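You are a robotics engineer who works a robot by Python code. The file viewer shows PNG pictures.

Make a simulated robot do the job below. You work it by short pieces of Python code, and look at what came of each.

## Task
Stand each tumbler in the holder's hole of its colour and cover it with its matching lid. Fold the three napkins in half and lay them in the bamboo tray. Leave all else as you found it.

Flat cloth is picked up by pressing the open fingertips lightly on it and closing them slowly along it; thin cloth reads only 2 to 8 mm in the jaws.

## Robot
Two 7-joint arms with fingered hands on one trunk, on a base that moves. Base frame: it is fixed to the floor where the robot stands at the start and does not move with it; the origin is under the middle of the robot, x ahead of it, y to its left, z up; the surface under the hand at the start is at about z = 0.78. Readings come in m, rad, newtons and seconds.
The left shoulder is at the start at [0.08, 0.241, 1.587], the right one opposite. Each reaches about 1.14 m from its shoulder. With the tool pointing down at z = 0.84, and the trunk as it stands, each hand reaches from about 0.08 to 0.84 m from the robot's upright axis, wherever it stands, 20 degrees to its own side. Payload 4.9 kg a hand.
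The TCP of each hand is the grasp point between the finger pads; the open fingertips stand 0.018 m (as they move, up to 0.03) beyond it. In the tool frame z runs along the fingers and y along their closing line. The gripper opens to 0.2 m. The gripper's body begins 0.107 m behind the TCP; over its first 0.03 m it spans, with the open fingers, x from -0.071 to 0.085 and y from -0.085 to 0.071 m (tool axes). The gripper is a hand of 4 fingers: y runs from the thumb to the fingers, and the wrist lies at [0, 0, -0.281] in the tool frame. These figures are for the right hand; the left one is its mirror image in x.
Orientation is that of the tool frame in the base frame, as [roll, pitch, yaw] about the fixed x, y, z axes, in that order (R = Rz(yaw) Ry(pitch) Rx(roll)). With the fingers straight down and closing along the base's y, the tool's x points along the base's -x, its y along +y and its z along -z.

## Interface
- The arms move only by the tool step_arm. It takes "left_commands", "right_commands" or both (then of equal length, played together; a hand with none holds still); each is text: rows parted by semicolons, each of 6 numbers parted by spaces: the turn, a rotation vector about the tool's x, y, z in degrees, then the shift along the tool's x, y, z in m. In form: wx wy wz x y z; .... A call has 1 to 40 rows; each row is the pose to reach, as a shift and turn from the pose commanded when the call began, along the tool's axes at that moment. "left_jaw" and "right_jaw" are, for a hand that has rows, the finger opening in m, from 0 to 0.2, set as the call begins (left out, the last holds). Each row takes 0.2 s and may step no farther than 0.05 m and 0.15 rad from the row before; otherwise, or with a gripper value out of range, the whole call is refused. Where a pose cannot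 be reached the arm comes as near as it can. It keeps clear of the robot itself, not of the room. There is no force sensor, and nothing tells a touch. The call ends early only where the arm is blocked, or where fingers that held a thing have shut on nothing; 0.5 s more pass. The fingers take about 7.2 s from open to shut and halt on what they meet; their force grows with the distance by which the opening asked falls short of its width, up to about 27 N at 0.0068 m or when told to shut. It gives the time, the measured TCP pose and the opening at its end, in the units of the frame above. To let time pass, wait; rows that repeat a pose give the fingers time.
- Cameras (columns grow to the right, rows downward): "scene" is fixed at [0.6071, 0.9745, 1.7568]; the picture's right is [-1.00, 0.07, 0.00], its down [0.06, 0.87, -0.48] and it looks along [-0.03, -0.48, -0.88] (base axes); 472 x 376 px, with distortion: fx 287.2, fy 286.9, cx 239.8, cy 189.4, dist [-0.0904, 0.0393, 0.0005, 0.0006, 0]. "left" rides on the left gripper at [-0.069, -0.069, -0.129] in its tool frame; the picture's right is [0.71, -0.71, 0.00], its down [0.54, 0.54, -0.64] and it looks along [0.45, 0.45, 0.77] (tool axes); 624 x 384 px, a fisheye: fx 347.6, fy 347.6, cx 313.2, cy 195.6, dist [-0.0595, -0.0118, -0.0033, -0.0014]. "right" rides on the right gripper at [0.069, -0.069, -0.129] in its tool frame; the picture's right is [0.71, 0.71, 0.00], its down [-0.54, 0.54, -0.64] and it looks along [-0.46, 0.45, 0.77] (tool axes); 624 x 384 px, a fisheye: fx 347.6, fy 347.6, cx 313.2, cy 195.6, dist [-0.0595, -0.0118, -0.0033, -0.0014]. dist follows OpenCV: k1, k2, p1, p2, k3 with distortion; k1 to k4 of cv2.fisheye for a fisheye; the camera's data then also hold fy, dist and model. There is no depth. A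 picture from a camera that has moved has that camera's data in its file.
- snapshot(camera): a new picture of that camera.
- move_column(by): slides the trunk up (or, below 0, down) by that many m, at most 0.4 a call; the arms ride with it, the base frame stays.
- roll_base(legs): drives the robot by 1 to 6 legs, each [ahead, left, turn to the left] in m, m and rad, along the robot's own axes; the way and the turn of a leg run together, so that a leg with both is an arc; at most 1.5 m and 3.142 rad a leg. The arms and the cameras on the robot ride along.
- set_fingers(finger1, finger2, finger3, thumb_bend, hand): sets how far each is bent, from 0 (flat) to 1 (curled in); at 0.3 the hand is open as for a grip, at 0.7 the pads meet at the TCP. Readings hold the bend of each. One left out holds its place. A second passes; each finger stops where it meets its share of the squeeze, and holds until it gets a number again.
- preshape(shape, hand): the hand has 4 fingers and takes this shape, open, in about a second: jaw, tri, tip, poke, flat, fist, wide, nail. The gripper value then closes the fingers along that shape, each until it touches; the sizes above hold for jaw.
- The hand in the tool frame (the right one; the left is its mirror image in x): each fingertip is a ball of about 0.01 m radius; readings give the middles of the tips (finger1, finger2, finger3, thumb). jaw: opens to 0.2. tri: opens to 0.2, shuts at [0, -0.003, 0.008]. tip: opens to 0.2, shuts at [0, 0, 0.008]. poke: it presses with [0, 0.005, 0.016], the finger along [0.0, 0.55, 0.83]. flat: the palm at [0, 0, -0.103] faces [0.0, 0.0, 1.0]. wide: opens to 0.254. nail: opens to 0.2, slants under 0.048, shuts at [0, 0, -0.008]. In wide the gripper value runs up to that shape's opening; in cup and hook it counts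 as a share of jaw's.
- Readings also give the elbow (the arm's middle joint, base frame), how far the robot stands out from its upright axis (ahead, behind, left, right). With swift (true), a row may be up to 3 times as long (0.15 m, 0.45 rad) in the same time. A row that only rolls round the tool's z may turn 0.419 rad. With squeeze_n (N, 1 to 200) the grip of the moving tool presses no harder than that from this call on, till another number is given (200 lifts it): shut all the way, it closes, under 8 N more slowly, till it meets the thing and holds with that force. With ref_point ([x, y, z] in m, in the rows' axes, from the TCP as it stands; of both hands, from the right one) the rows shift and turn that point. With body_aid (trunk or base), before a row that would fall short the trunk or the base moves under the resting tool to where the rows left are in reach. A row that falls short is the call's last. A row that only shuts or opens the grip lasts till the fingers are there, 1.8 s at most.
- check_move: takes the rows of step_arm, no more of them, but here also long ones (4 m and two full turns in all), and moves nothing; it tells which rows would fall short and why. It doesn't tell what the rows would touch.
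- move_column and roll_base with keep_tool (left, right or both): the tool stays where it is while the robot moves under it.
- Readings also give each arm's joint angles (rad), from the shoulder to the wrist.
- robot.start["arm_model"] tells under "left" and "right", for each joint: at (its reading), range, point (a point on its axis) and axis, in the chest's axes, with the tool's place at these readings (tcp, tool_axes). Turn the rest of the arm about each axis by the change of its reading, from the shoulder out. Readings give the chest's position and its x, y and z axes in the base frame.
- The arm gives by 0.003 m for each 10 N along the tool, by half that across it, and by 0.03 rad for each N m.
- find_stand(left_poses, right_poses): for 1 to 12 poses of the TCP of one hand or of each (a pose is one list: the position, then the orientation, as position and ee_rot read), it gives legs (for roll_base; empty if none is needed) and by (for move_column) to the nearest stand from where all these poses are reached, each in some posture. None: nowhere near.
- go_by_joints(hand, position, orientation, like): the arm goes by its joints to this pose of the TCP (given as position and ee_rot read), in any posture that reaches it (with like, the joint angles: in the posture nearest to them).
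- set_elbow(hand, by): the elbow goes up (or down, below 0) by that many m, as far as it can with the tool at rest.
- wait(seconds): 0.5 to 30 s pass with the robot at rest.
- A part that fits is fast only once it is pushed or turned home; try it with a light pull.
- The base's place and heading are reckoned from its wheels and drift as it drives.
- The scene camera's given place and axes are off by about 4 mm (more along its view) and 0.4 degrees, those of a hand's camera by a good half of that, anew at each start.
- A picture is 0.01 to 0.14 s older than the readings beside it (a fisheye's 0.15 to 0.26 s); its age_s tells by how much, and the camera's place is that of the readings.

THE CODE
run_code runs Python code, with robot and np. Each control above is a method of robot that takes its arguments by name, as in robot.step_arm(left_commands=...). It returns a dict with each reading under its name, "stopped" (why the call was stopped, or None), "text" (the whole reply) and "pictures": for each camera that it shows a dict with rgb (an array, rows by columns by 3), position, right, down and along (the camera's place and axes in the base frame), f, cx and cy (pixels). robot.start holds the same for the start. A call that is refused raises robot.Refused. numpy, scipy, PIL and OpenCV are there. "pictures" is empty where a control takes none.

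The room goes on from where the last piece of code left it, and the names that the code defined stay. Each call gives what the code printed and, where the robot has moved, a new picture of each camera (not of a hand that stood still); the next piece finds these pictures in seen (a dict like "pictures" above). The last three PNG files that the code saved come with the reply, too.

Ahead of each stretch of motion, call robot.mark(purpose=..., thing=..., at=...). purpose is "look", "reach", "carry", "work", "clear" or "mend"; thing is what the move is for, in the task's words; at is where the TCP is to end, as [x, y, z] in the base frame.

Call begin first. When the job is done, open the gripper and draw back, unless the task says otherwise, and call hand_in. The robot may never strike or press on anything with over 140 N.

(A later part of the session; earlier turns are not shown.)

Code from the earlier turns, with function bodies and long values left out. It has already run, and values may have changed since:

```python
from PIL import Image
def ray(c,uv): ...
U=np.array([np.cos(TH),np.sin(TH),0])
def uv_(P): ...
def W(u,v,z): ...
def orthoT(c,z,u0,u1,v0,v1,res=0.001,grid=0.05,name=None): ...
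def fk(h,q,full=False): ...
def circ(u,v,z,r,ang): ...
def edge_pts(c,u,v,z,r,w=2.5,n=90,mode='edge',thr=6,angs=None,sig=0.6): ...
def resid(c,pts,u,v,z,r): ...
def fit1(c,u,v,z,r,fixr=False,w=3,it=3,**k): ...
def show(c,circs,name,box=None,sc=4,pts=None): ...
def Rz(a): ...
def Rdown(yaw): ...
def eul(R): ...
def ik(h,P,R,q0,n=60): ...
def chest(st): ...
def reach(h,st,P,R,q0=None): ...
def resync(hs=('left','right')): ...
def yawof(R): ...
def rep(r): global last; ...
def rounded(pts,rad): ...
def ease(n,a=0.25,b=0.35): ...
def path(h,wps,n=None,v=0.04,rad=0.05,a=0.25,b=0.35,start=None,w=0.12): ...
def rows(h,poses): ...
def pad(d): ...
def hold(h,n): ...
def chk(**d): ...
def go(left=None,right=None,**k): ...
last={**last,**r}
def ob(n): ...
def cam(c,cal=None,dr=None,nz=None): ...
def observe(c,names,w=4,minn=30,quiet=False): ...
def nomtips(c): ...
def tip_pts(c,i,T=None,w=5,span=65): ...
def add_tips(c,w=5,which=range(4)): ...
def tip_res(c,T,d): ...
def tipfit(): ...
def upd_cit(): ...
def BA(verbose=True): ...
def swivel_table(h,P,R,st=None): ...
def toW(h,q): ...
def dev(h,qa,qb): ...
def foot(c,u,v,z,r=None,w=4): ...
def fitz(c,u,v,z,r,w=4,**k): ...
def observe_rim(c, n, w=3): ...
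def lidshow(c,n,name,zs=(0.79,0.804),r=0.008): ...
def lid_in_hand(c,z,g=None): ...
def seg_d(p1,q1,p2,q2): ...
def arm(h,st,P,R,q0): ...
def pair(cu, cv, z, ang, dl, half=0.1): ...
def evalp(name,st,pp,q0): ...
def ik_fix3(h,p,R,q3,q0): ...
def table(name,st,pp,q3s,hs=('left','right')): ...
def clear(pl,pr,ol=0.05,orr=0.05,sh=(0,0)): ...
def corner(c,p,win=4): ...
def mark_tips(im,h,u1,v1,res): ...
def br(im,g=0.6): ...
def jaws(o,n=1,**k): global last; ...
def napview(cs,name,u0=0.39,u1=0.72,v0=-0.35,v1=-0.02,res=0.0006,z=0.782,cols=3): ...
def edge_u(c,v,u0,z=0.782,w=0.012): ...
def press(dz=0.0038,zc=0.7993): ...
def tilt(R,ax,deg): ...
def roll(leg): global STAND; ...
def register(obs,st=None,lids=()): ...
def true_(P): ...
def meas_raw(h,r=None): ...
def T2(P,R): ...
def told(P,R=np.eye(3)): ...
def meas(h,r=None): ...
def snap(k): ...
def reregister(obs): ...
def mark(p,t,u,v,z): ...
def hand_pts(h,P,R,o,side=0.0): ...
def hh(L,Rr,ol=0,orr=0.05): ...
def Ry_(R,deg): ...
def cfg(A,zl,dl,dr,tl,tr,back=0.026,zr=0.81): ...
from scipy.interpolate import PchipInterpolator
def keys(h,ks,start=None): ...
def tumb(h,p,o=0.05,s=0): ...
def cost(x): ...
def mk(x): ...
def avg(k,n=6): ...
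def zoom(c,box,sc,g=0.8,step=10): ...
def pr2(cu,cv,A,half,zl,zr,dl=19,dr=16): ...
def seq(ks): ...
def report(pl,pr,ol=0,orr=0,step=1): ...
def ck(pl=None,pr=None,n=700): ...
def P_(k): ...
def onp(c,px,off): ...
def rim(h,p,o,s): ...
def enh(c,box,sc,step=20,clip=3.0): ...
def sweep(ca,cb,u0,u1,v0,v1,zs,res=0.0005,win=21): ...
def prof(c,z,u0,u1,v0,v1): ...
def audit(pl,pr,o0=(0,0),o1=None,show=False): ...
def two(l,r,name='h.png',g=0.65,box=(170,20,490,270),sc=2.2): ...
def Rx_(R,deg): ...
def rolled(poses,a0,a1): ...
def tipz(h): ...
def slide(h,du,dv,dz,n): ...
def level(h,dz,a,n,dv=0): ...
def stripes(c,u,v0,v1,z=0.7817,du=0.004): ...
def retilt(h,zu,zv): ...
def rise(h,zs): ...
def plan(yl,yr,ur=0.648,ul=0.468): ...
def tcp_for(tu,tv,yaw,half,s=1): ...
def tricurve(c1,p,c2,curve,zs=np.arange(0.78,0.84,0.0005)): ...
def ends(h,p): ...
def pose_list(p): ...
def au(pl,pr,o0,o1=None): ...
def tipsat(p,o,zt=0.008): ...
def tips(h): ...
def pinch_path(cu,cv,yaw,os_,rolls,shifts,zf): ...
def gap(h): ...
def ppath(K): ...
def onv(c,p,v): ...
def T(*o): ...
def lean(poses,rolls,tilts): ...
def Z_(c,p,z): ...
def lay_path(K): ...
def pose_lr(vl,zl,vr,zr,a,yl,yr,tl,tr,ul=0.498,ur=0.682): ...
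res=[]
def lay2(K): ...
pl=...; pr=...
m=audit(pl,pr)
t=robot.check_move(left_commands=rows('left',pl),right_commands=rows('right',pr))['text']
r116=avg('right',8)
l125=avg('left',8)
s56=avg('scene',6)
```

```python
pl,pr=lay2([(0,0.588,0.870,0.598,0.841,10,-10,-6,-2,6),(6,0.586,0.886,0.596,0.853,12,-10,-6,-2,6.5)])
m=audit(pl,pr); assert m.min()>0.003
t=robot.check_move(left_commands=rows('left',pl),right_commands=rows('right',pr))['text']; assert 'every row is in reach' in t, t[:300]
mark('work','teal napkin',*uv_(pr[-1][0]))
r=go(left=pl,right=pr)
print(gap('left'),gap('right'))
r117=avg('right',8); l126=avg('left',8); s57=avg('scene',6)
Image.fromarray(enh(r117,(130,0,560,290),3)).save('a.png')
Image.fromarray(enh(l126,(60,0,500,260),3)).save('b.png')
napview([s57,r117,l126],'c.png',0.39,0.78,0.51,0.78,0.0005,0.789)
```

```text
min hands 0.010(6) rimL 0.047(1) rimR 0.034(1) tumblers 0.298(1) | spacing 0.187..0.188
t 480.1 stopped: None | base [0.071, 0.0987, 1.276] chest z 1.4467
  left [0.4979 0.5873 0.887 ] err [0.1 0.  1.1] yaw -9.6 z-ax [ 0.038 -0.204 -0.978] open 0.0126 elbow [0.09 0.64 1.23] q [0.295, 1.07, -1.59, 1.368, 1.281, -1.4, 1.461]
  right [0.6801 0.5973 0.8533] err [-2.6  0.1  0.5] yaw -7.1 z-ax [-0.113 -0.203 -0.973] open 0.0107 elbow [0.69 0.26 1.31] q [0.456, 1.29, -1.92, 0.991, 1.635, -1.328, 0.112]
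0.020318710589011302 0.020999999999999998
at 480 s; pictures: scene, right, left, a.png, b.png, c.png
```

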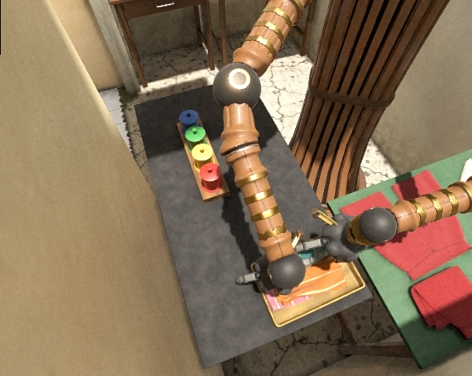

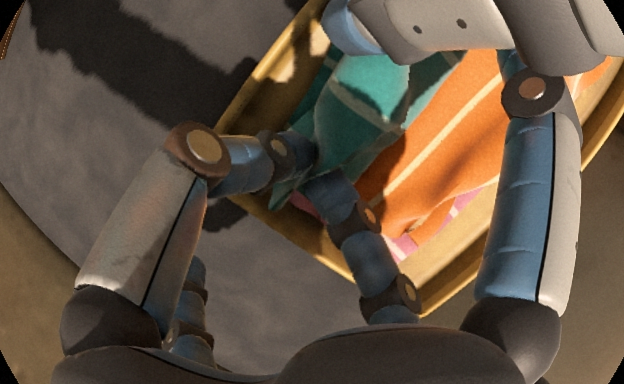

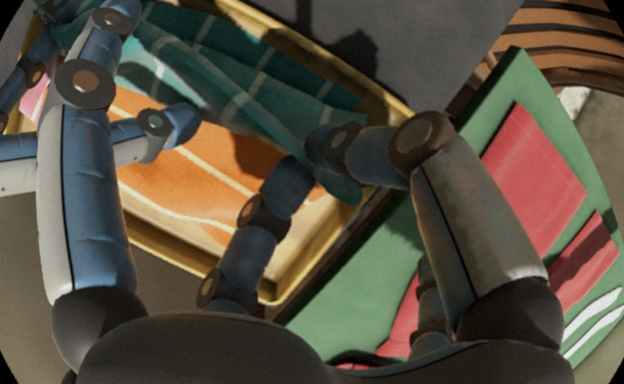

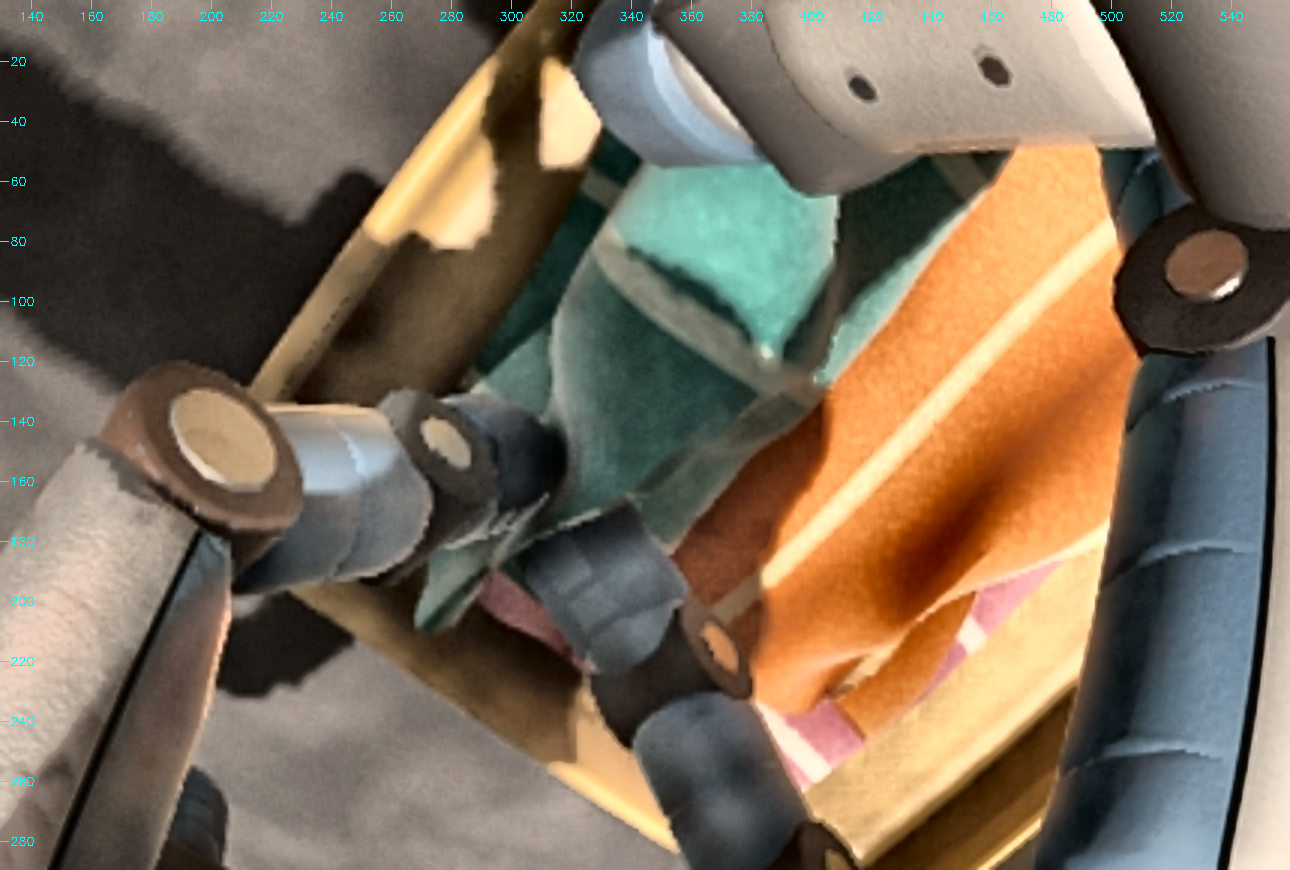

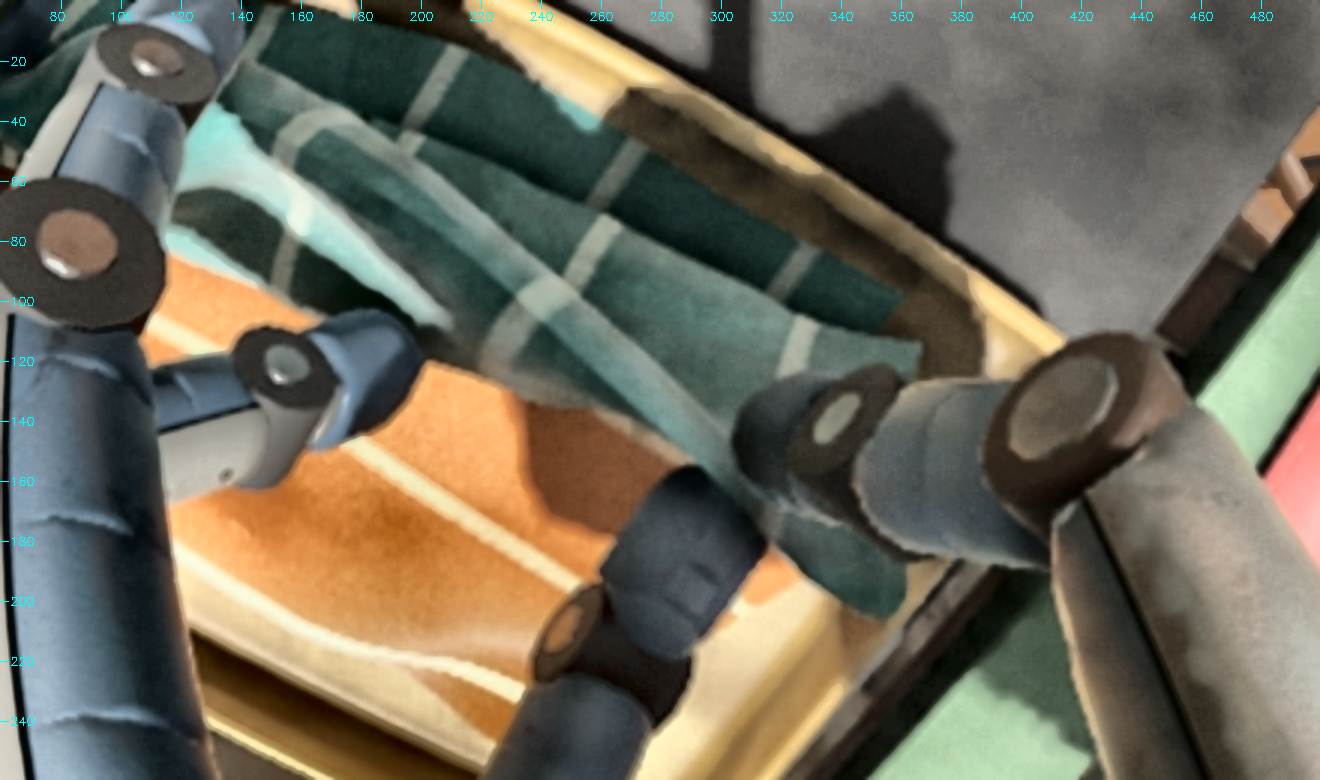

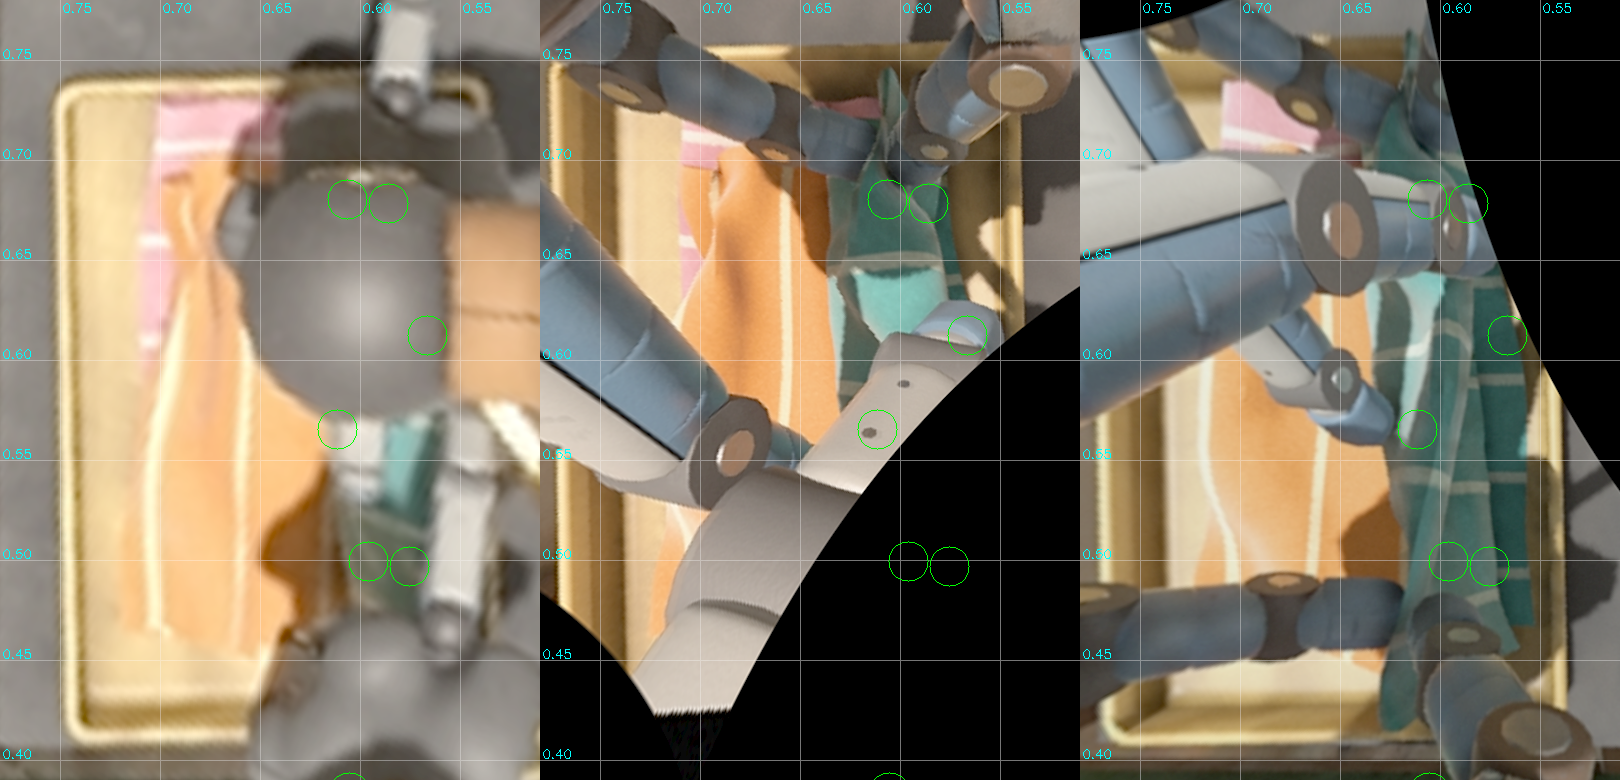

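```python
pl,pr=lay2([(0,0.586,0.886,0.596,0.853,12,-10,-6,-2,6.5),(3,0.580,0.882,0.589,0.85,13,-10,-6,-2,6.5),(7,0.583,0.868,0.590,0.838,14,-11,-7.5,-2,6),(11,0.601,0.85,0.597,0.83,14,-14,-11.5,-2,5),(15,0.620,0.831,0.605,0.823,14,-17,-15,-2,4),(20,0.633,0.819,0.610,0.818,14,-19,-18,-2,3)])
m=audit(pl,pr,(0,0),None,True); assert m.min()>0.003
t=robot.check_move(left_commands=rows('left',pl),right_commands=rows('right',pr))['text']; assert 'every row is in reach' in t, t[:300]
mark('work','teal napkin',*uv_(pr[-1][0]))
r=go(left=pl,right=pr)
print(gap('left'),gap('right'))
r118=avg('right',8); l127=avg('left',8); s58=avg('scene',6)
Image.fromarray(enh(r118,(130,0,560,290),3)).save('a.png')
Image.fromarray(enh(l127,(60,0,500,260),3)).save('b.png')
napview([s58,r118,l127],'c.png',0.39,0.78,0.51,0.78,0.0005,0.789)
```

```text
[[0.011 0.058 0.038 0.297 0.188]
 [0.011 0.057 0.035 0.295 0.188]
 [0.011 0.055 0.033 0.293 0.188]
 [0.011 0.053 0.031 0.294 0.188]
 [0.011 0.05  0.029 0.295 0.188]
 [0.01  0.046 0.027 0.295 0.188]
 [0.01  0.043 0.025 0.296 0.187]
 [0.01  0.04  0.025 0.298 0.187]
 [0.011 0.036 0.026 0.3   0.187]
 [0.011 0.032 0.027 0.303 0.186]
 [0.012 0.029 0.028 0.305 0.186]
 [0.013 0.026 0.029 0.308 0.186]
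 [0.014 0.024 0.03  0.31  0.185]
 [0.013 0.022 0.031 0.313 0.185]
 [0.013 0.02  0.032 0.315 0.185]
 [0.012 0.019 0.033 0.317 0.185]
 [0.012 0.018 0.034 0.319 0.186]
 [0.012 0.017 0.034 0.319 0.186]
 [0.012 0.016 0.035 0.319 0.186]
 [0.012 0.016 0.034 0.319 0.186]]
min hands 0.010(7) rimL 0.016(20) rimR 0.025(8) tumblers 0.293(3) | spacing 0.185..0.188
t 485.2 stopped: None | base [0.071, 0.0987, 1.276] chest z 1.4453
  left [0.4977 0.634  0.8196] err [-0.1 -0.5  0.8] yaw -17.8 z-ax [ 0.032 -0.238 -0.971] open 0.0126 elbow [0.11 0.62 1.22] q [0.234, 1.03, -1.576, 1.091, 1.328, -1.319, 1.098]
  right [0.6805 0.6114 0.8184] err [-1.8 -0.1  0.6] yaw -17.6 z-ax [-0.056 -0.243 -0.968] open 0.0107 elbow [0.65 0.3  1.28] q [0.335, 1.236, -1.918, 0.806, 1.602, -1.337, 0.267]
0.020318710589011302 0.020999999999999998
at 485 s; pictures: scene, right, left, a.png, b.png, c.png
```

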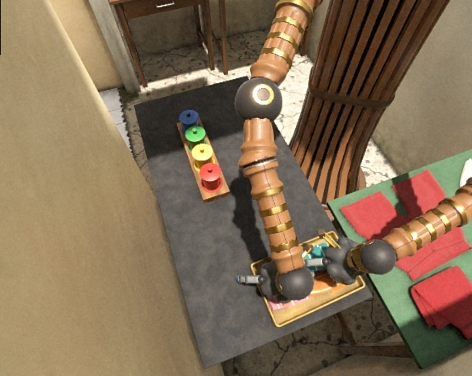

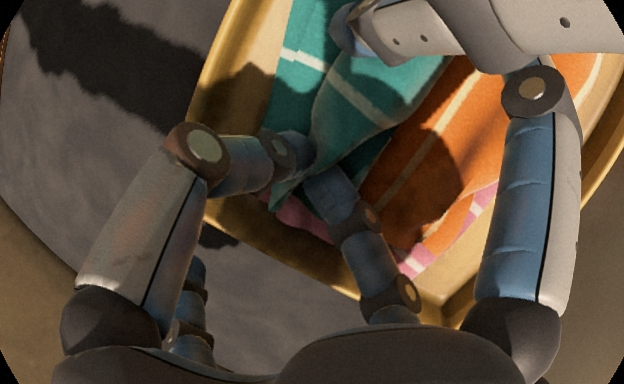

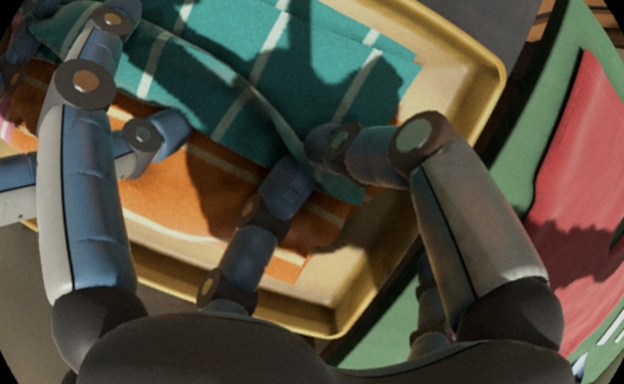

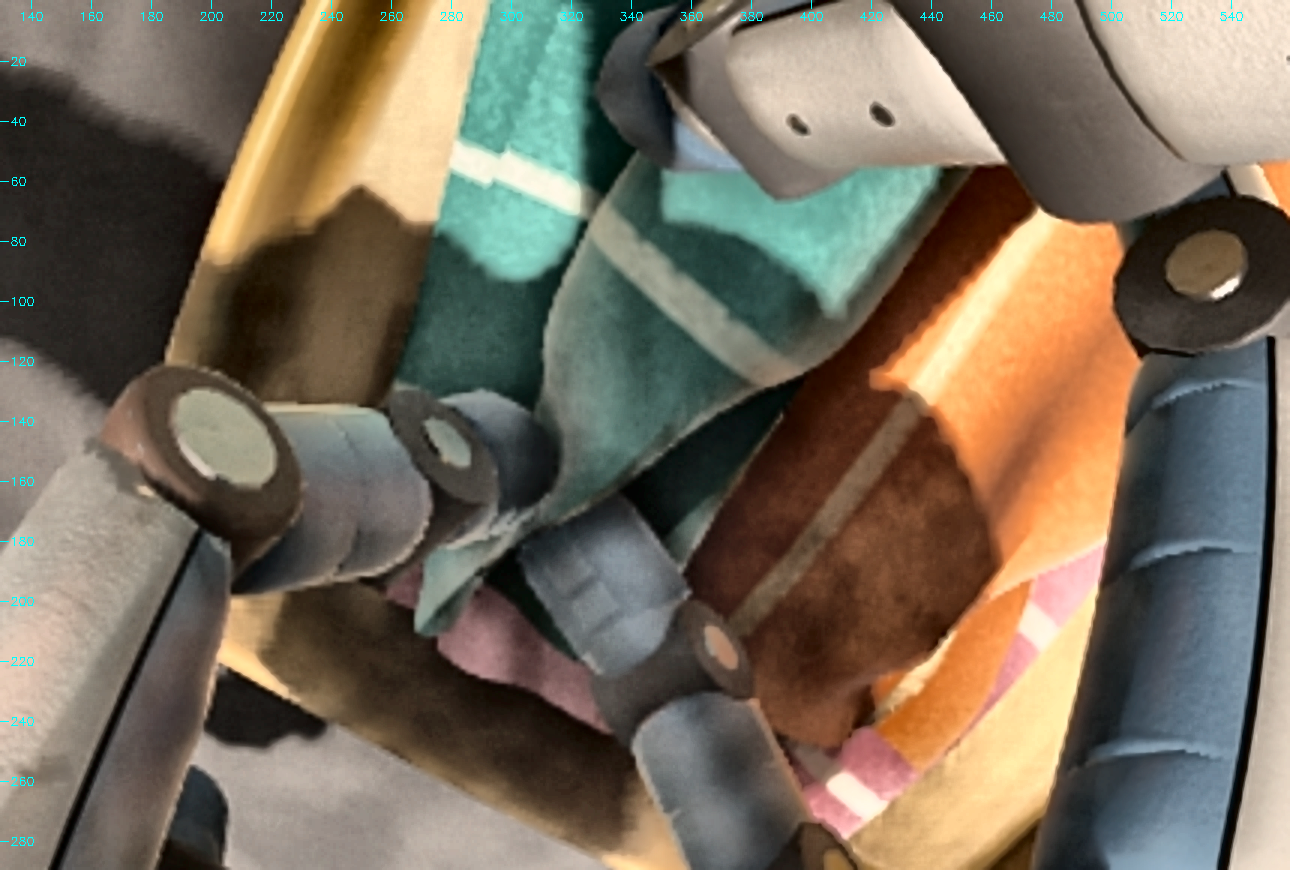

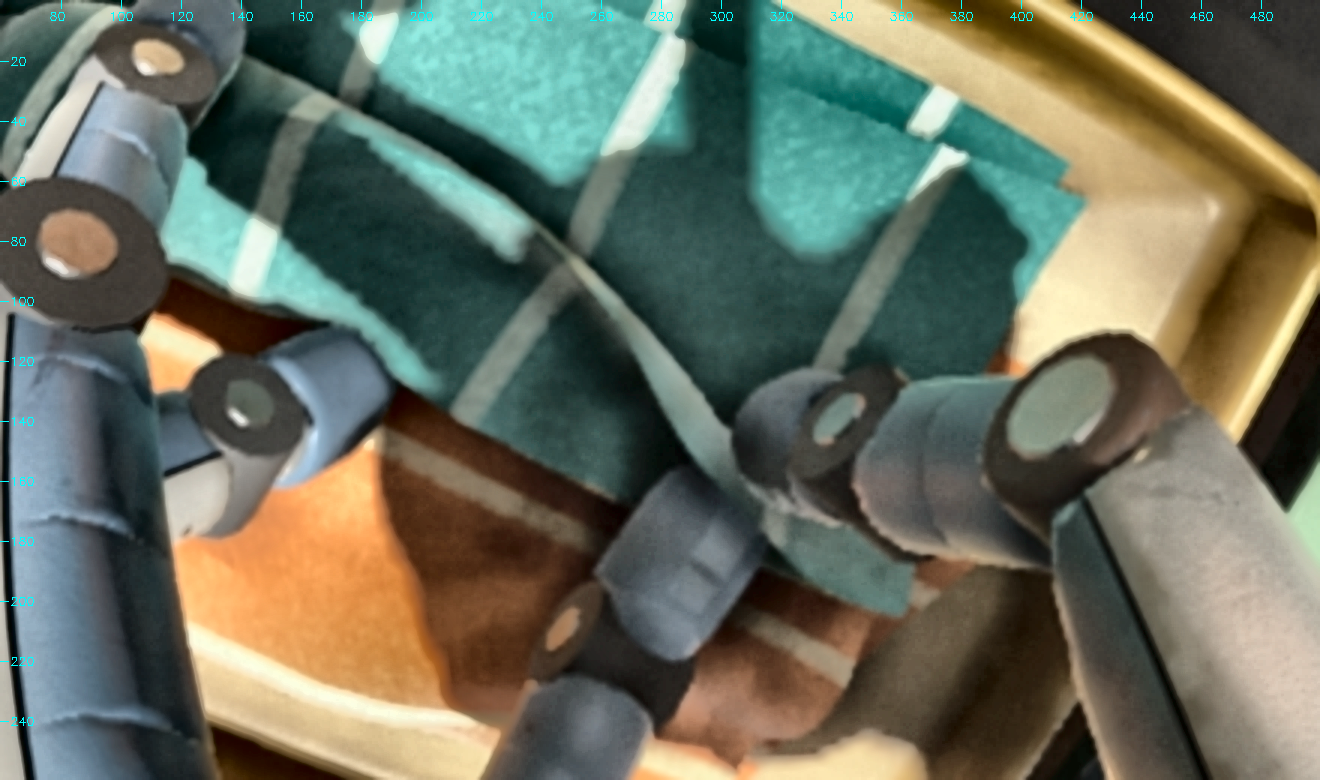

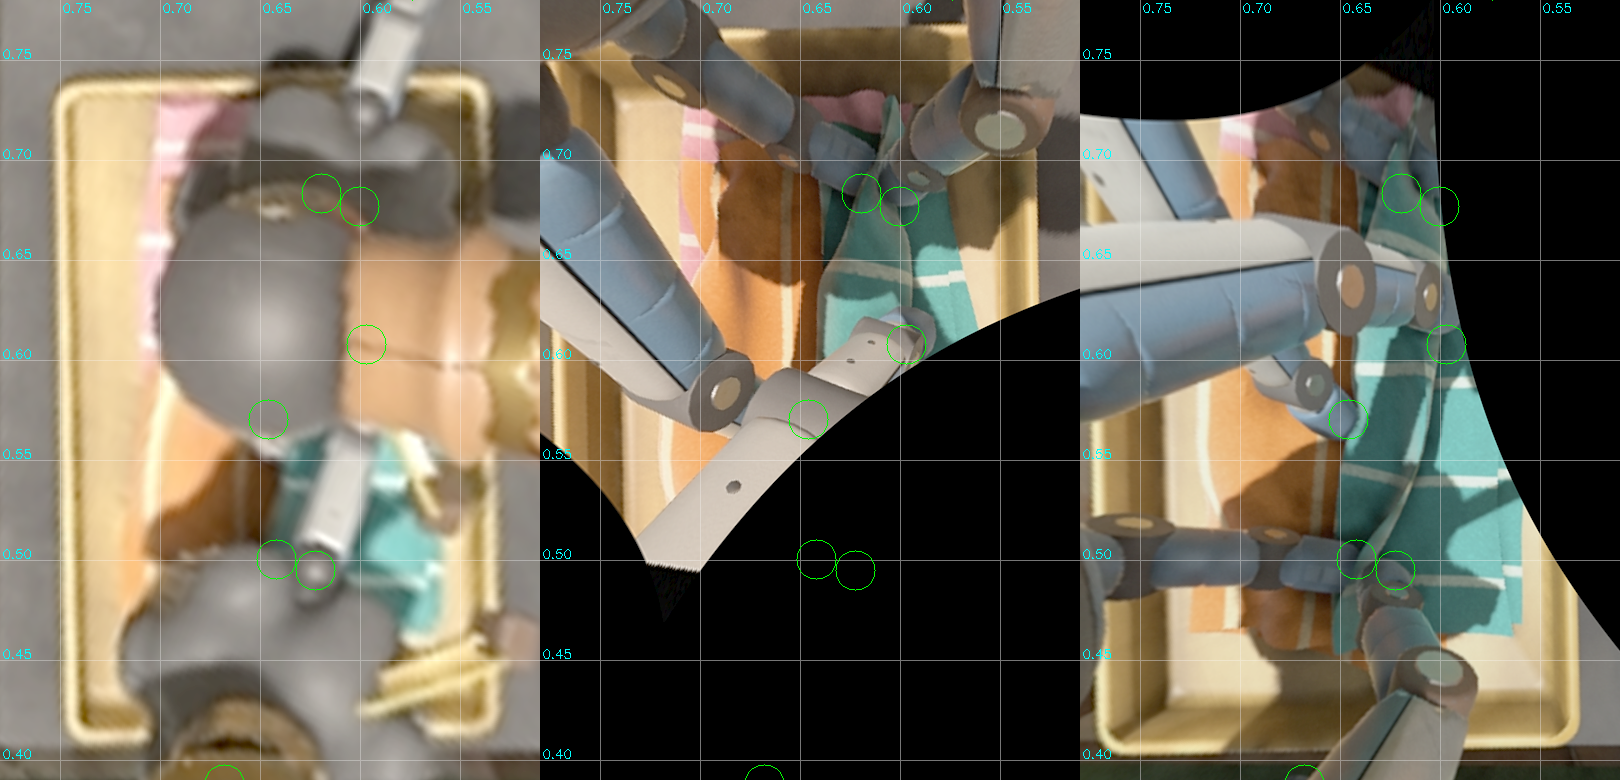

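```python
print(tips('left'),tips('right'))
pl,pr=lay2([(0,0.633,0.819,0.610,0.818,14,-19,-18,-2,3),(2,0.636,0.818,0.613,0.8165,14,-19,-18,-2,3),(8,0.649,0.8185,0.631,0.8175,12,-18,-17,-2,3)])
for p in(pl[-1],pr[-1]): print(tipsat(p,0.045))
m=audit(pl,pr,(0,0),(0.045,0.045),True); assert m.min()>0.003
t=robot.check_move(left_commands=rows('left',pl),right_commands=rows('right',pr))['text']; assert 'every row is in reach' in t, t[:300]
mark('work','teal napkin',*uv_(pr[-1][0]))
r=go(left=pl,right=pr,left_jaw=0.045,right_jaw=0.045)
print(tips('left'),tips('right'))
r119=avg('right',8); l128=avg('left',8); s59=avg('scene',6)
Image.fromarray(enh(r119,(130,0,560,290),3)).save('a.png')
Image.fromarray(enh(l128,(60,0,500,260),3)).save('b.png')
napview([s59,r119,l128],'c.png',0.39,0.78,0.51,0.78,0.0005,0.789)
```

```text
[array([0.5004, 0.6417, 0.8138]), array([0.4949, 0.6224, 0.8163])] [array([0.6832, 0.6195, 0.8108]), array([0.6769, 0.6001, 0.8161])]
[array([0.5081, 0.6789, 0.8045]), array([0.488 , 0.6183, 0.8166])]
[array([0.6914, 0.6609, 0.8026]), array([0.6724, 0.6003, 0.8165])]
[[0.012 0.016 0.032 0.32  0.186]
 [0.012 0.016 0.031 0.321 0.186]
 [0.012 0.016 0.031 0.323 0.186]
 [0.012 0.016 0.03  0.325 0.186]
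 [0.013 0.016 0.03  0.327 0.186]
 [0.013 0.017 0.029 0.328 0.186]
 [0.013 0.017 0.029 0.329 0.185]
 [0.013 0.017 0.029 0.33  0.185]]
min hands 0.012(1) rimL 0.016(2) rimR 0.029(7) tumblers 0.320(1) | spacing 0.185..0.186
t 487.3 stopped: None | base [0.071, 0.0987, 1.276] chest z 1.4462
  left [0.4981 0.6501 0.819 ] err [ 0.3 -0.1  0.6] yaw -17.5 z-ax [ 0.035 -0.208 -0.978] open 0.0449 elbow [0.11 0.62 1.22] q [0.23, 1.037, -1.574, 1.072, 1.307, -1.309, 1.094]
  right [0.6799 0.632  0.8178] err [-2.4 -0.3  0.4] yaw -17.1 z-ax [-0.055 -0.211 -0.976] open 0.0461 elbow [0.64 0.31 1.29] q [0.293, 1.236, -1.918, 0.738, 1.628, -1.306, 0.227]
[array([0.5089, 0.6773, 0.8052]), array([0.4882, 0.6184, 0.817 ])] [array([0.6886, 0.6596, 0.8025]), array([0.6694, 0.6   , 0.817 ])]
at 487 s; pictures: scene, right, left, a.png, b.png, c.png
```

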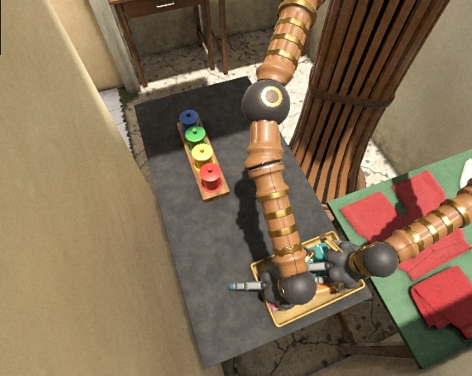

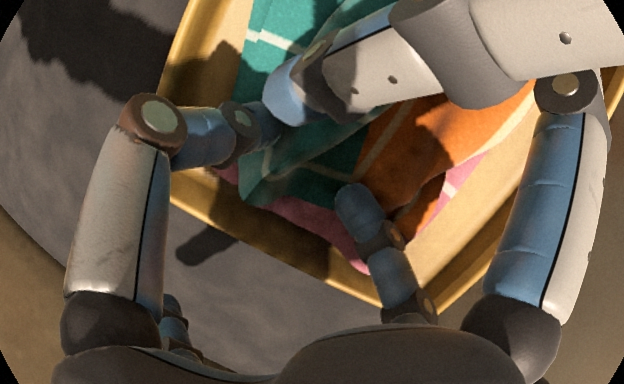

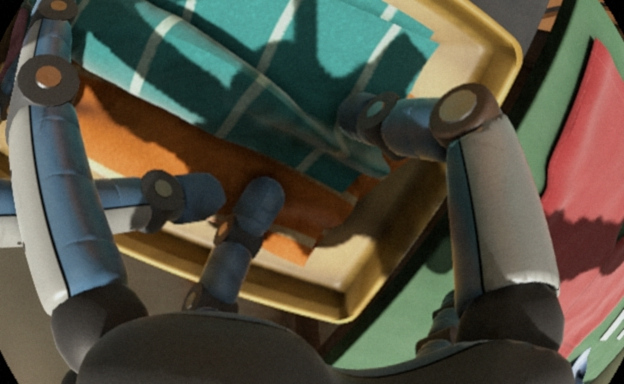

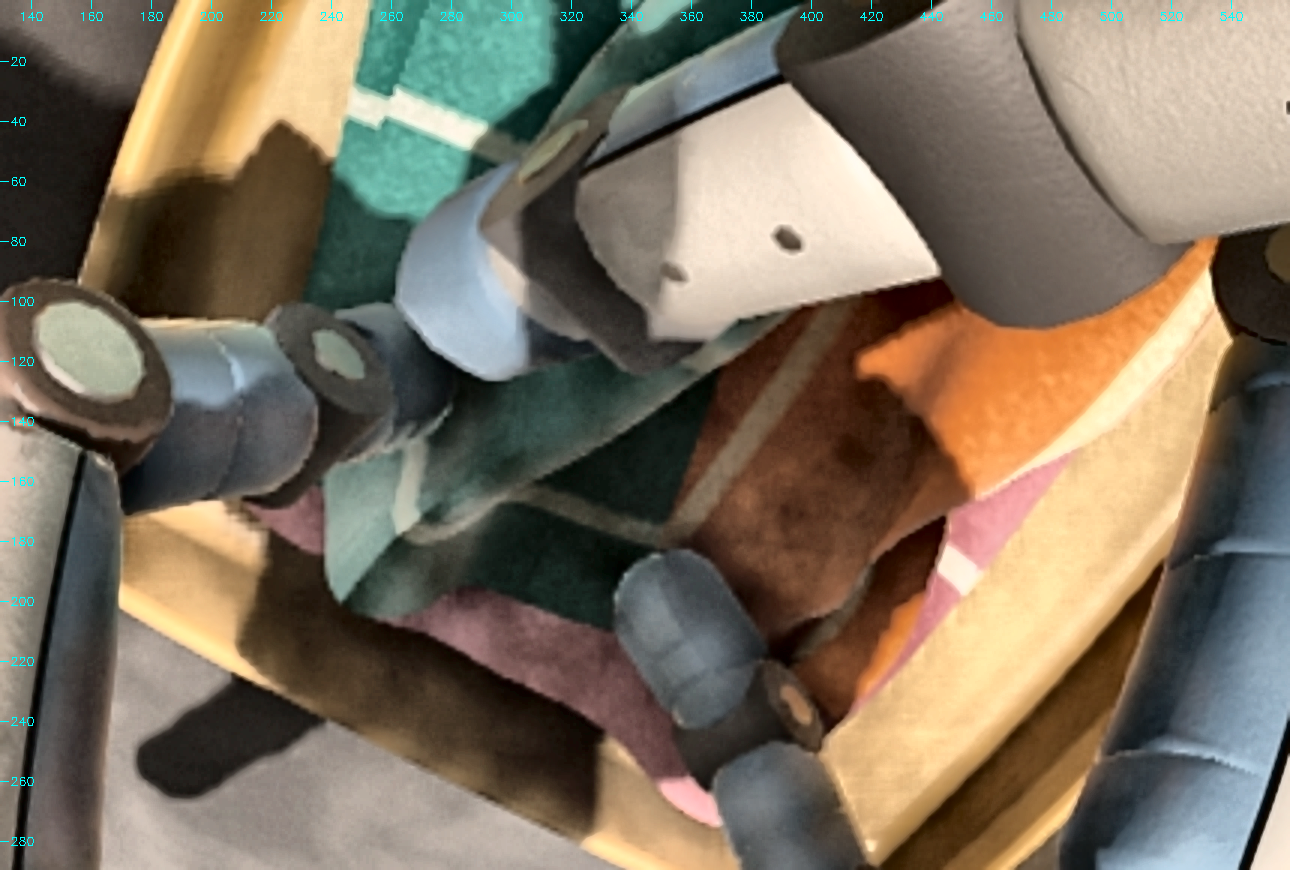

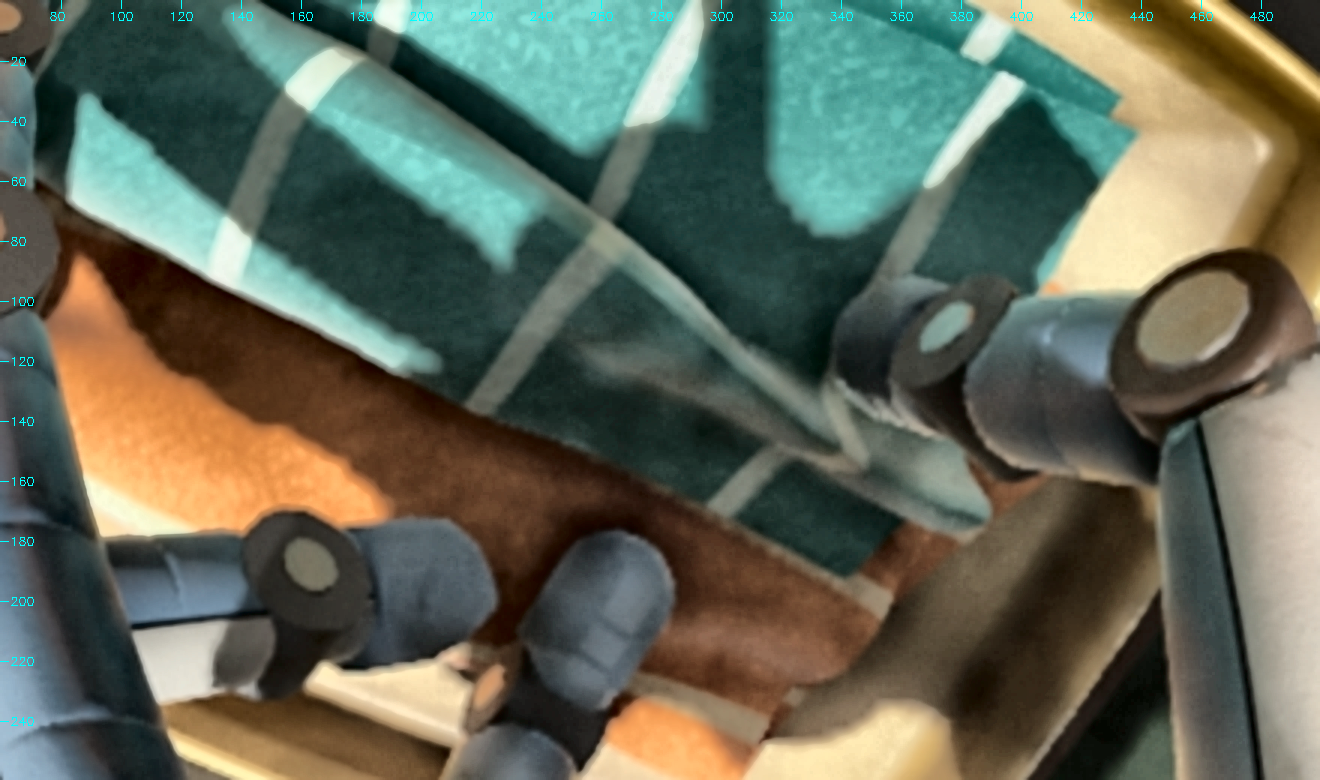

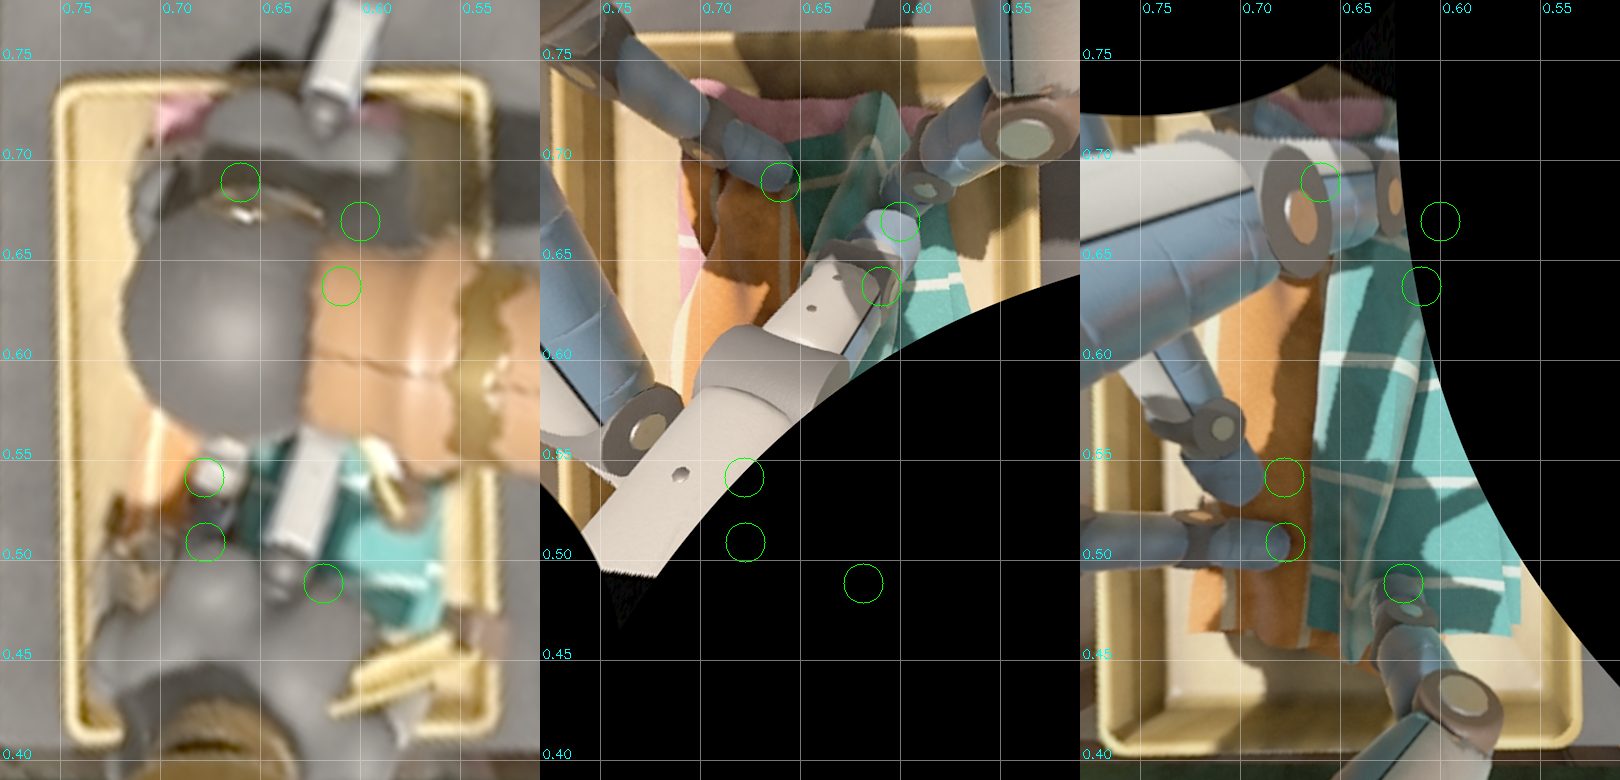

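```python
cl,cr,cs=cam(l128),cam(r119),cam(s59)
def onu(c,p,u):
    d=ray(c,np.array(p,float)); t=(u-c['position']@U)/(d@U); return np.round(uv_(c['position']+d*t),4)
print('crease',Z_(cr,(301,164),0.794),'front',Z_(cr,(352,178),0.793),'end crease',Z_(cr,(283,196),0.794),'end front',Z_(cr,(335,210),0.793))
for u in(0.685,0.69,0.695): print(u,[onu(cr,p,u) for p in[(268,148),(264,174),(270,180),(285,172),(301,164),(352,178)]])
for u in(0.71,0.715): print(u,[onu(cr,p,u) for p in[(238,160),(238,192),(245,201),(262,205),(283,196)]])
print('left: front',Z_(cl,(298,169),0.794),'crease',Z_(cl,(320,149),0.797))
for u in(0.49,0.495): print(u,[onu(cl,p,u) for p in[(298,169),(320,149),(344,155),(337,130),(355,93),(397,26)]])
Image.fromarray(enh(r119,(190,80,400,240),6,clip=4)).save('a.png')
Image.fromarray(enh(l128,(210,60,420,220),6,clip=4)).save('b.png')
```

```text
crease [0.6897 0.6278 0.794 ] front [0.6824 0.6553 0.793 ] end crease [0.7135 0.6284 0.794 ] end front [0.7054 0.6582 0.793 ]
0.685 [array([0.685 , 0.6087, 0.8049]), array([0.685 , 0.6138, 0.8277]), array([0.685 , 0.6174, 0.8297]), array([0.685 , 0.6218, 0.8174]), array([0.685 , 0.6273, 0.8027]), array([0.685 , 0.6566, 0.7876])]
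0.69 [array([0.69  , 0.6082, 0.7957]), array([0.69  , 0.6136, 0.8199]), array([0.69  , 0.6174, 0.822 ]), array([0.69  , 0.6221, 0.809 ]), array([0.69  , 0.6279, 0.7934]), array([0.69  , 0.6589, 0.7774])]
0.695 [array([0.695 , 0.6077, 0.7865]), array([0.695 , 0.6134, 0.8121]), array([0.695 , 0.6174, 0.8143]), array([0.695 , 0.6224, 0.8005]), array([0.695 , 0.6285, 0.7841]), array([0.695 , 0.6613, 0.7672])]
0.71 [array([0.71  , 0.5955, 0.7891]), array([0.71  , 0.6059, 0.8157]), array([0.71  , 0.6114, 0.8194]), array([0.71  , 0.62  , 0.8155]), array([0.71  , 0.6281, 0.7991])]
0.715 [array([0.715 , 0.5945, 0.7813]), array([0.715 , 0.6054, 0.8091]), array([0.715 , 0.6111, 0.8131]), array([0.715 , 0.6201, 0.809 ]), array([0.715 , 0.6286, 0.7918])]
left: front [0.4979 0.662  0.794 ] crease [0.4932 0.6457 0.797 ]
0.49 [array([0.49  , 0.6764, 0.7577]), array([0.49  , 0.6496, 0.7844]), array([0.49  , 0.6344, 0.8271]), array([0.49  , 0.6326, 0.7967]), array([0.49  , 0.6115, 0.7925]), array([0.49  , 0.5701, 0.8   ])]
0.495 [array([0.495 , 0.6673, 0.7807]), array([0.495 , 0.6434, 0.8044]), array([0.495 , 0.6299, 0.8424]), array([0.495 , 0.6283, 0.8154]), array([0.495 , 0.6096, 0.8116]), array([0.495 , 0.5728, 0.8183])]
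at 487 s; pictures: a.png, b.png
```

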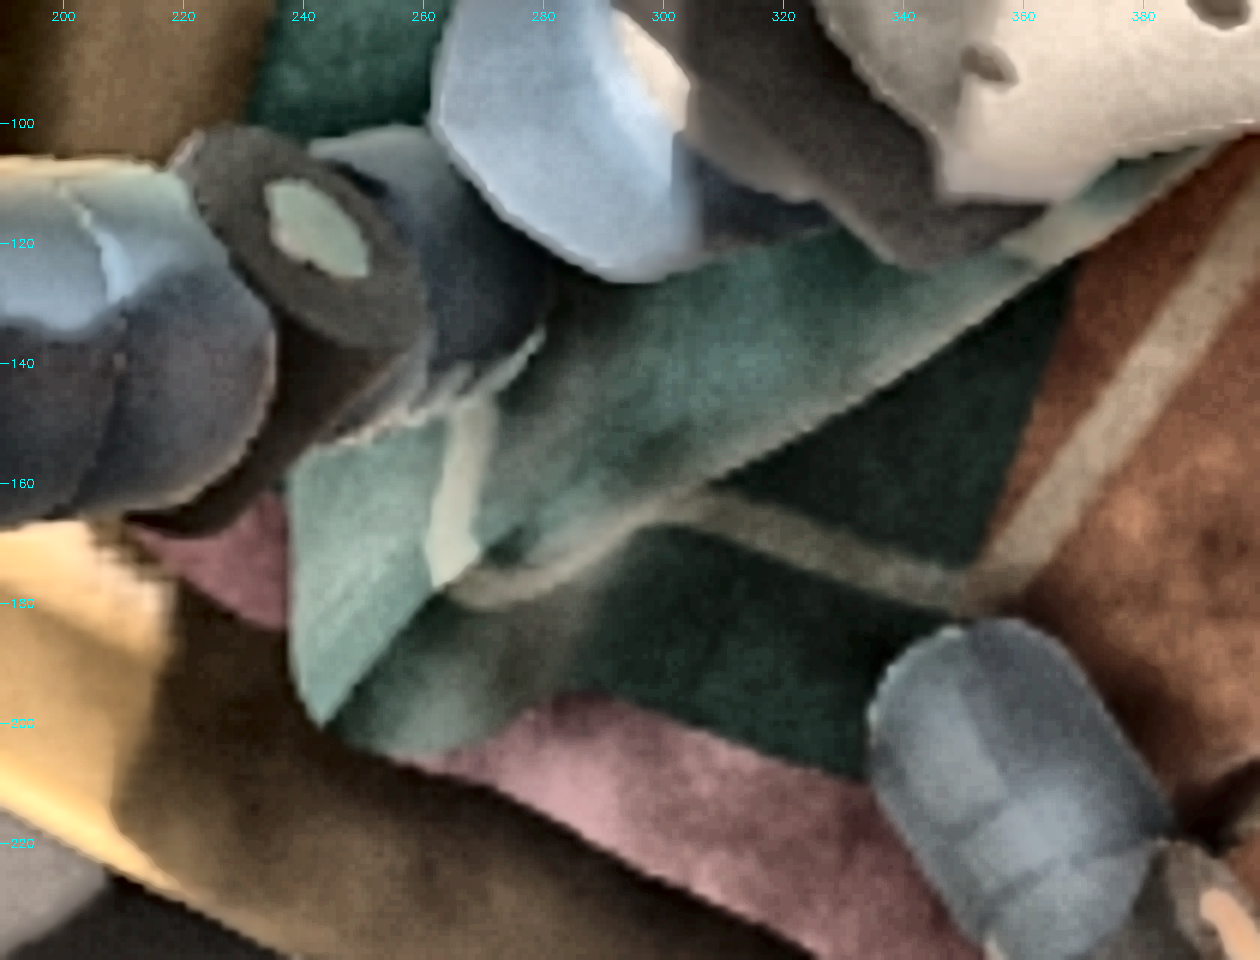

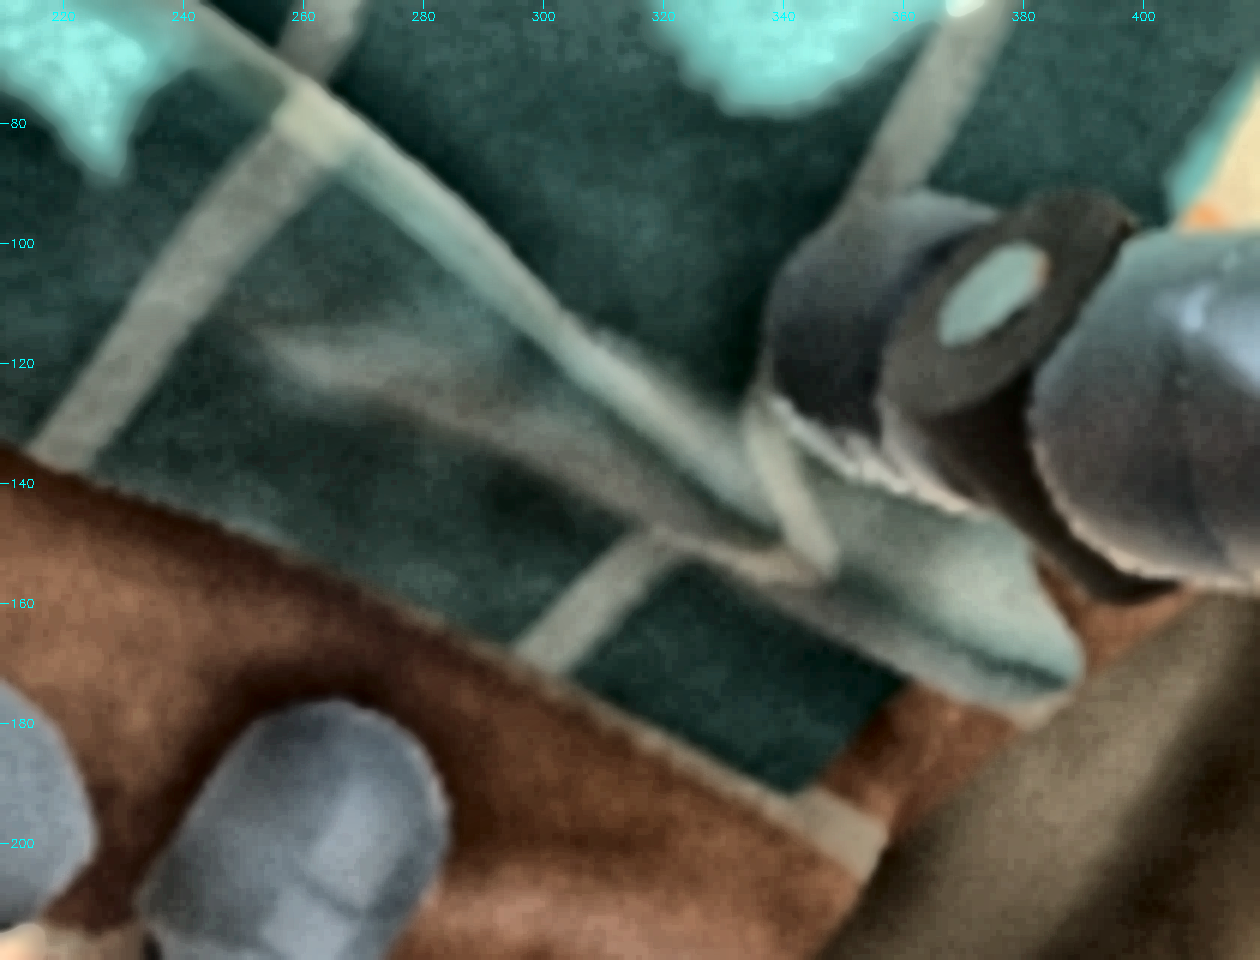

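```python
pl,pr=lay2([(0,0.649,0.8185,0.631,0.8175,12,-18,-17,-2,3,0.498,0.682),(2,0.646,0.821,0.629,0.8205,7,-17.5,-17,-2.5,3.5,0.496,0.683),(7,0.634,0.8195,0.619,0.8195,4,-16.5,-16,-3,4,0.491,0.684)])
for p in(pl[-1],pr[-1]): print(tipsat(p,0.0))
m=audit(pl,pr,(0.045,0.046),(0.014,0.014),True); m2=audit([pl[-1]],[pr[-1]],(0,0)); assert min(m.min(),m2.min())>0.003
t=robot.check_move(left_commands=rows('left',pl),right_commands=rows('right',pr))['text']; assert 'every row is in reach' in t, t[:300]
mark('mend','teal napkin',*uv_(pr[-1][0]))
r=go(left=pl,right=pr,left_jaw=0.014,right_jaw=0.014)
r=go(left=hold('left',5),right=hold('right',5),left_jaw=0.0,right_jaw=0.0,squeeze_n=6)
print(tips('left'),tips('right'),gap('left'),gap('right'),last['left_bend'],last['right_bend'])
r120=avg('right',8); l129=avg('left',8)
Image.fromarray(enh(r120,(130,0,560,290),3)).save('a.png')
Image.fromarray(enh(l129,(60,0,500,260),3)).save('b.png')
```

```text
[array([0.4939, 0.6434, 0.811 ]), array([0.4883, 0.6243, 0.812 ])]
[array([0.6866, 0.6284, 0.8106]), array([0.6811, 0.6093, 0.8124])]
[[0.014 0.037 0.031 0.329 0.187]
 [0.014 0.043 0.032 0.325 0.188]
 [0.015 0.048 0.033 0.323 0.19 ]
 [0.015 0.048 0.033 0.32  0.191]
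 [0.015 0.045 0.034 0.317 0.193]
 [0.015 0.043 0.034 0.315 0.194]
 [0.015 0.043 0.034 0.314 0.194]]
min hands 0.014(1) rimL 0.037(1) rimR 0.031(1) tumblers 0.314(7) | spacing 0.187..0.194
min hands 0.014(1) rimL 0.026(1) rimR 0.035(1) tumblers 0.317(1) | spacing 0.194..0.194
t 489.1 stopped: None | base [0.071, 0.0987, 1.276] chest z 1.4456
  left [0.4909 0.6341 0.8206] err [ 0.2 -0.4  1.1] yaw -16.1 z-ax [ 0.054 -0.071 -0.996] open 0.0129 elbow [0.09 0.64 1.22] q [0.291, 1.045, -1.669, 1.271, 1.152, -1.279, 1.323]
  right [0.6825 0.6185 0.8198] err [-1.9 -0.9  0.3] yaw -16.0 z-ax [-0.074 -0.075 -0.994] open 0.0177 elbow [0.69 0.25 1.29] q [0.476, 1.255, -1.932, 1.018, 1.553, -1.171, 0.305]
t 491.4 stopped: None | base [0.071, 0.0987, 1.276] chest z 1.4456
  left [0.491  0.634  0.8206] err [ 0.3 -0.4  1.1] yaw -16.1 z-ax [ 0.054 -0.073 -0.996] open 0.0 elbow [0.09 0.64 1.22] q [0.291, 1.045, -1.669, 1.271, 1.152, -1.279, 1.323]
  right [0.6824 0.6186 0.8198] err [-2.  -0.8  0.3] yaw -16.0 z-ax [-0.074 -0.075 -0.994] open 0.0136 elbow [0.69 0.25 1.29] q [0.476, 1.255, -1.932, 1.018, 1.553, -1.171, 0.305]
[array([0.4952, 0.643 , 0.8075]), array([0.4889, 0.6275, 0.8105])] [array([0.6842, 0.6265, 0.8149]), array([0.6791, 0.6066, 0.8158])] 0.01700970311322335 0.020630317496345033 [0.25, 0.66, 0.26, 0.7] [0.16, 0.72, 0.26, 0.67]
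at 492 s; pictures: scene, right, left, a.png, b.png
```

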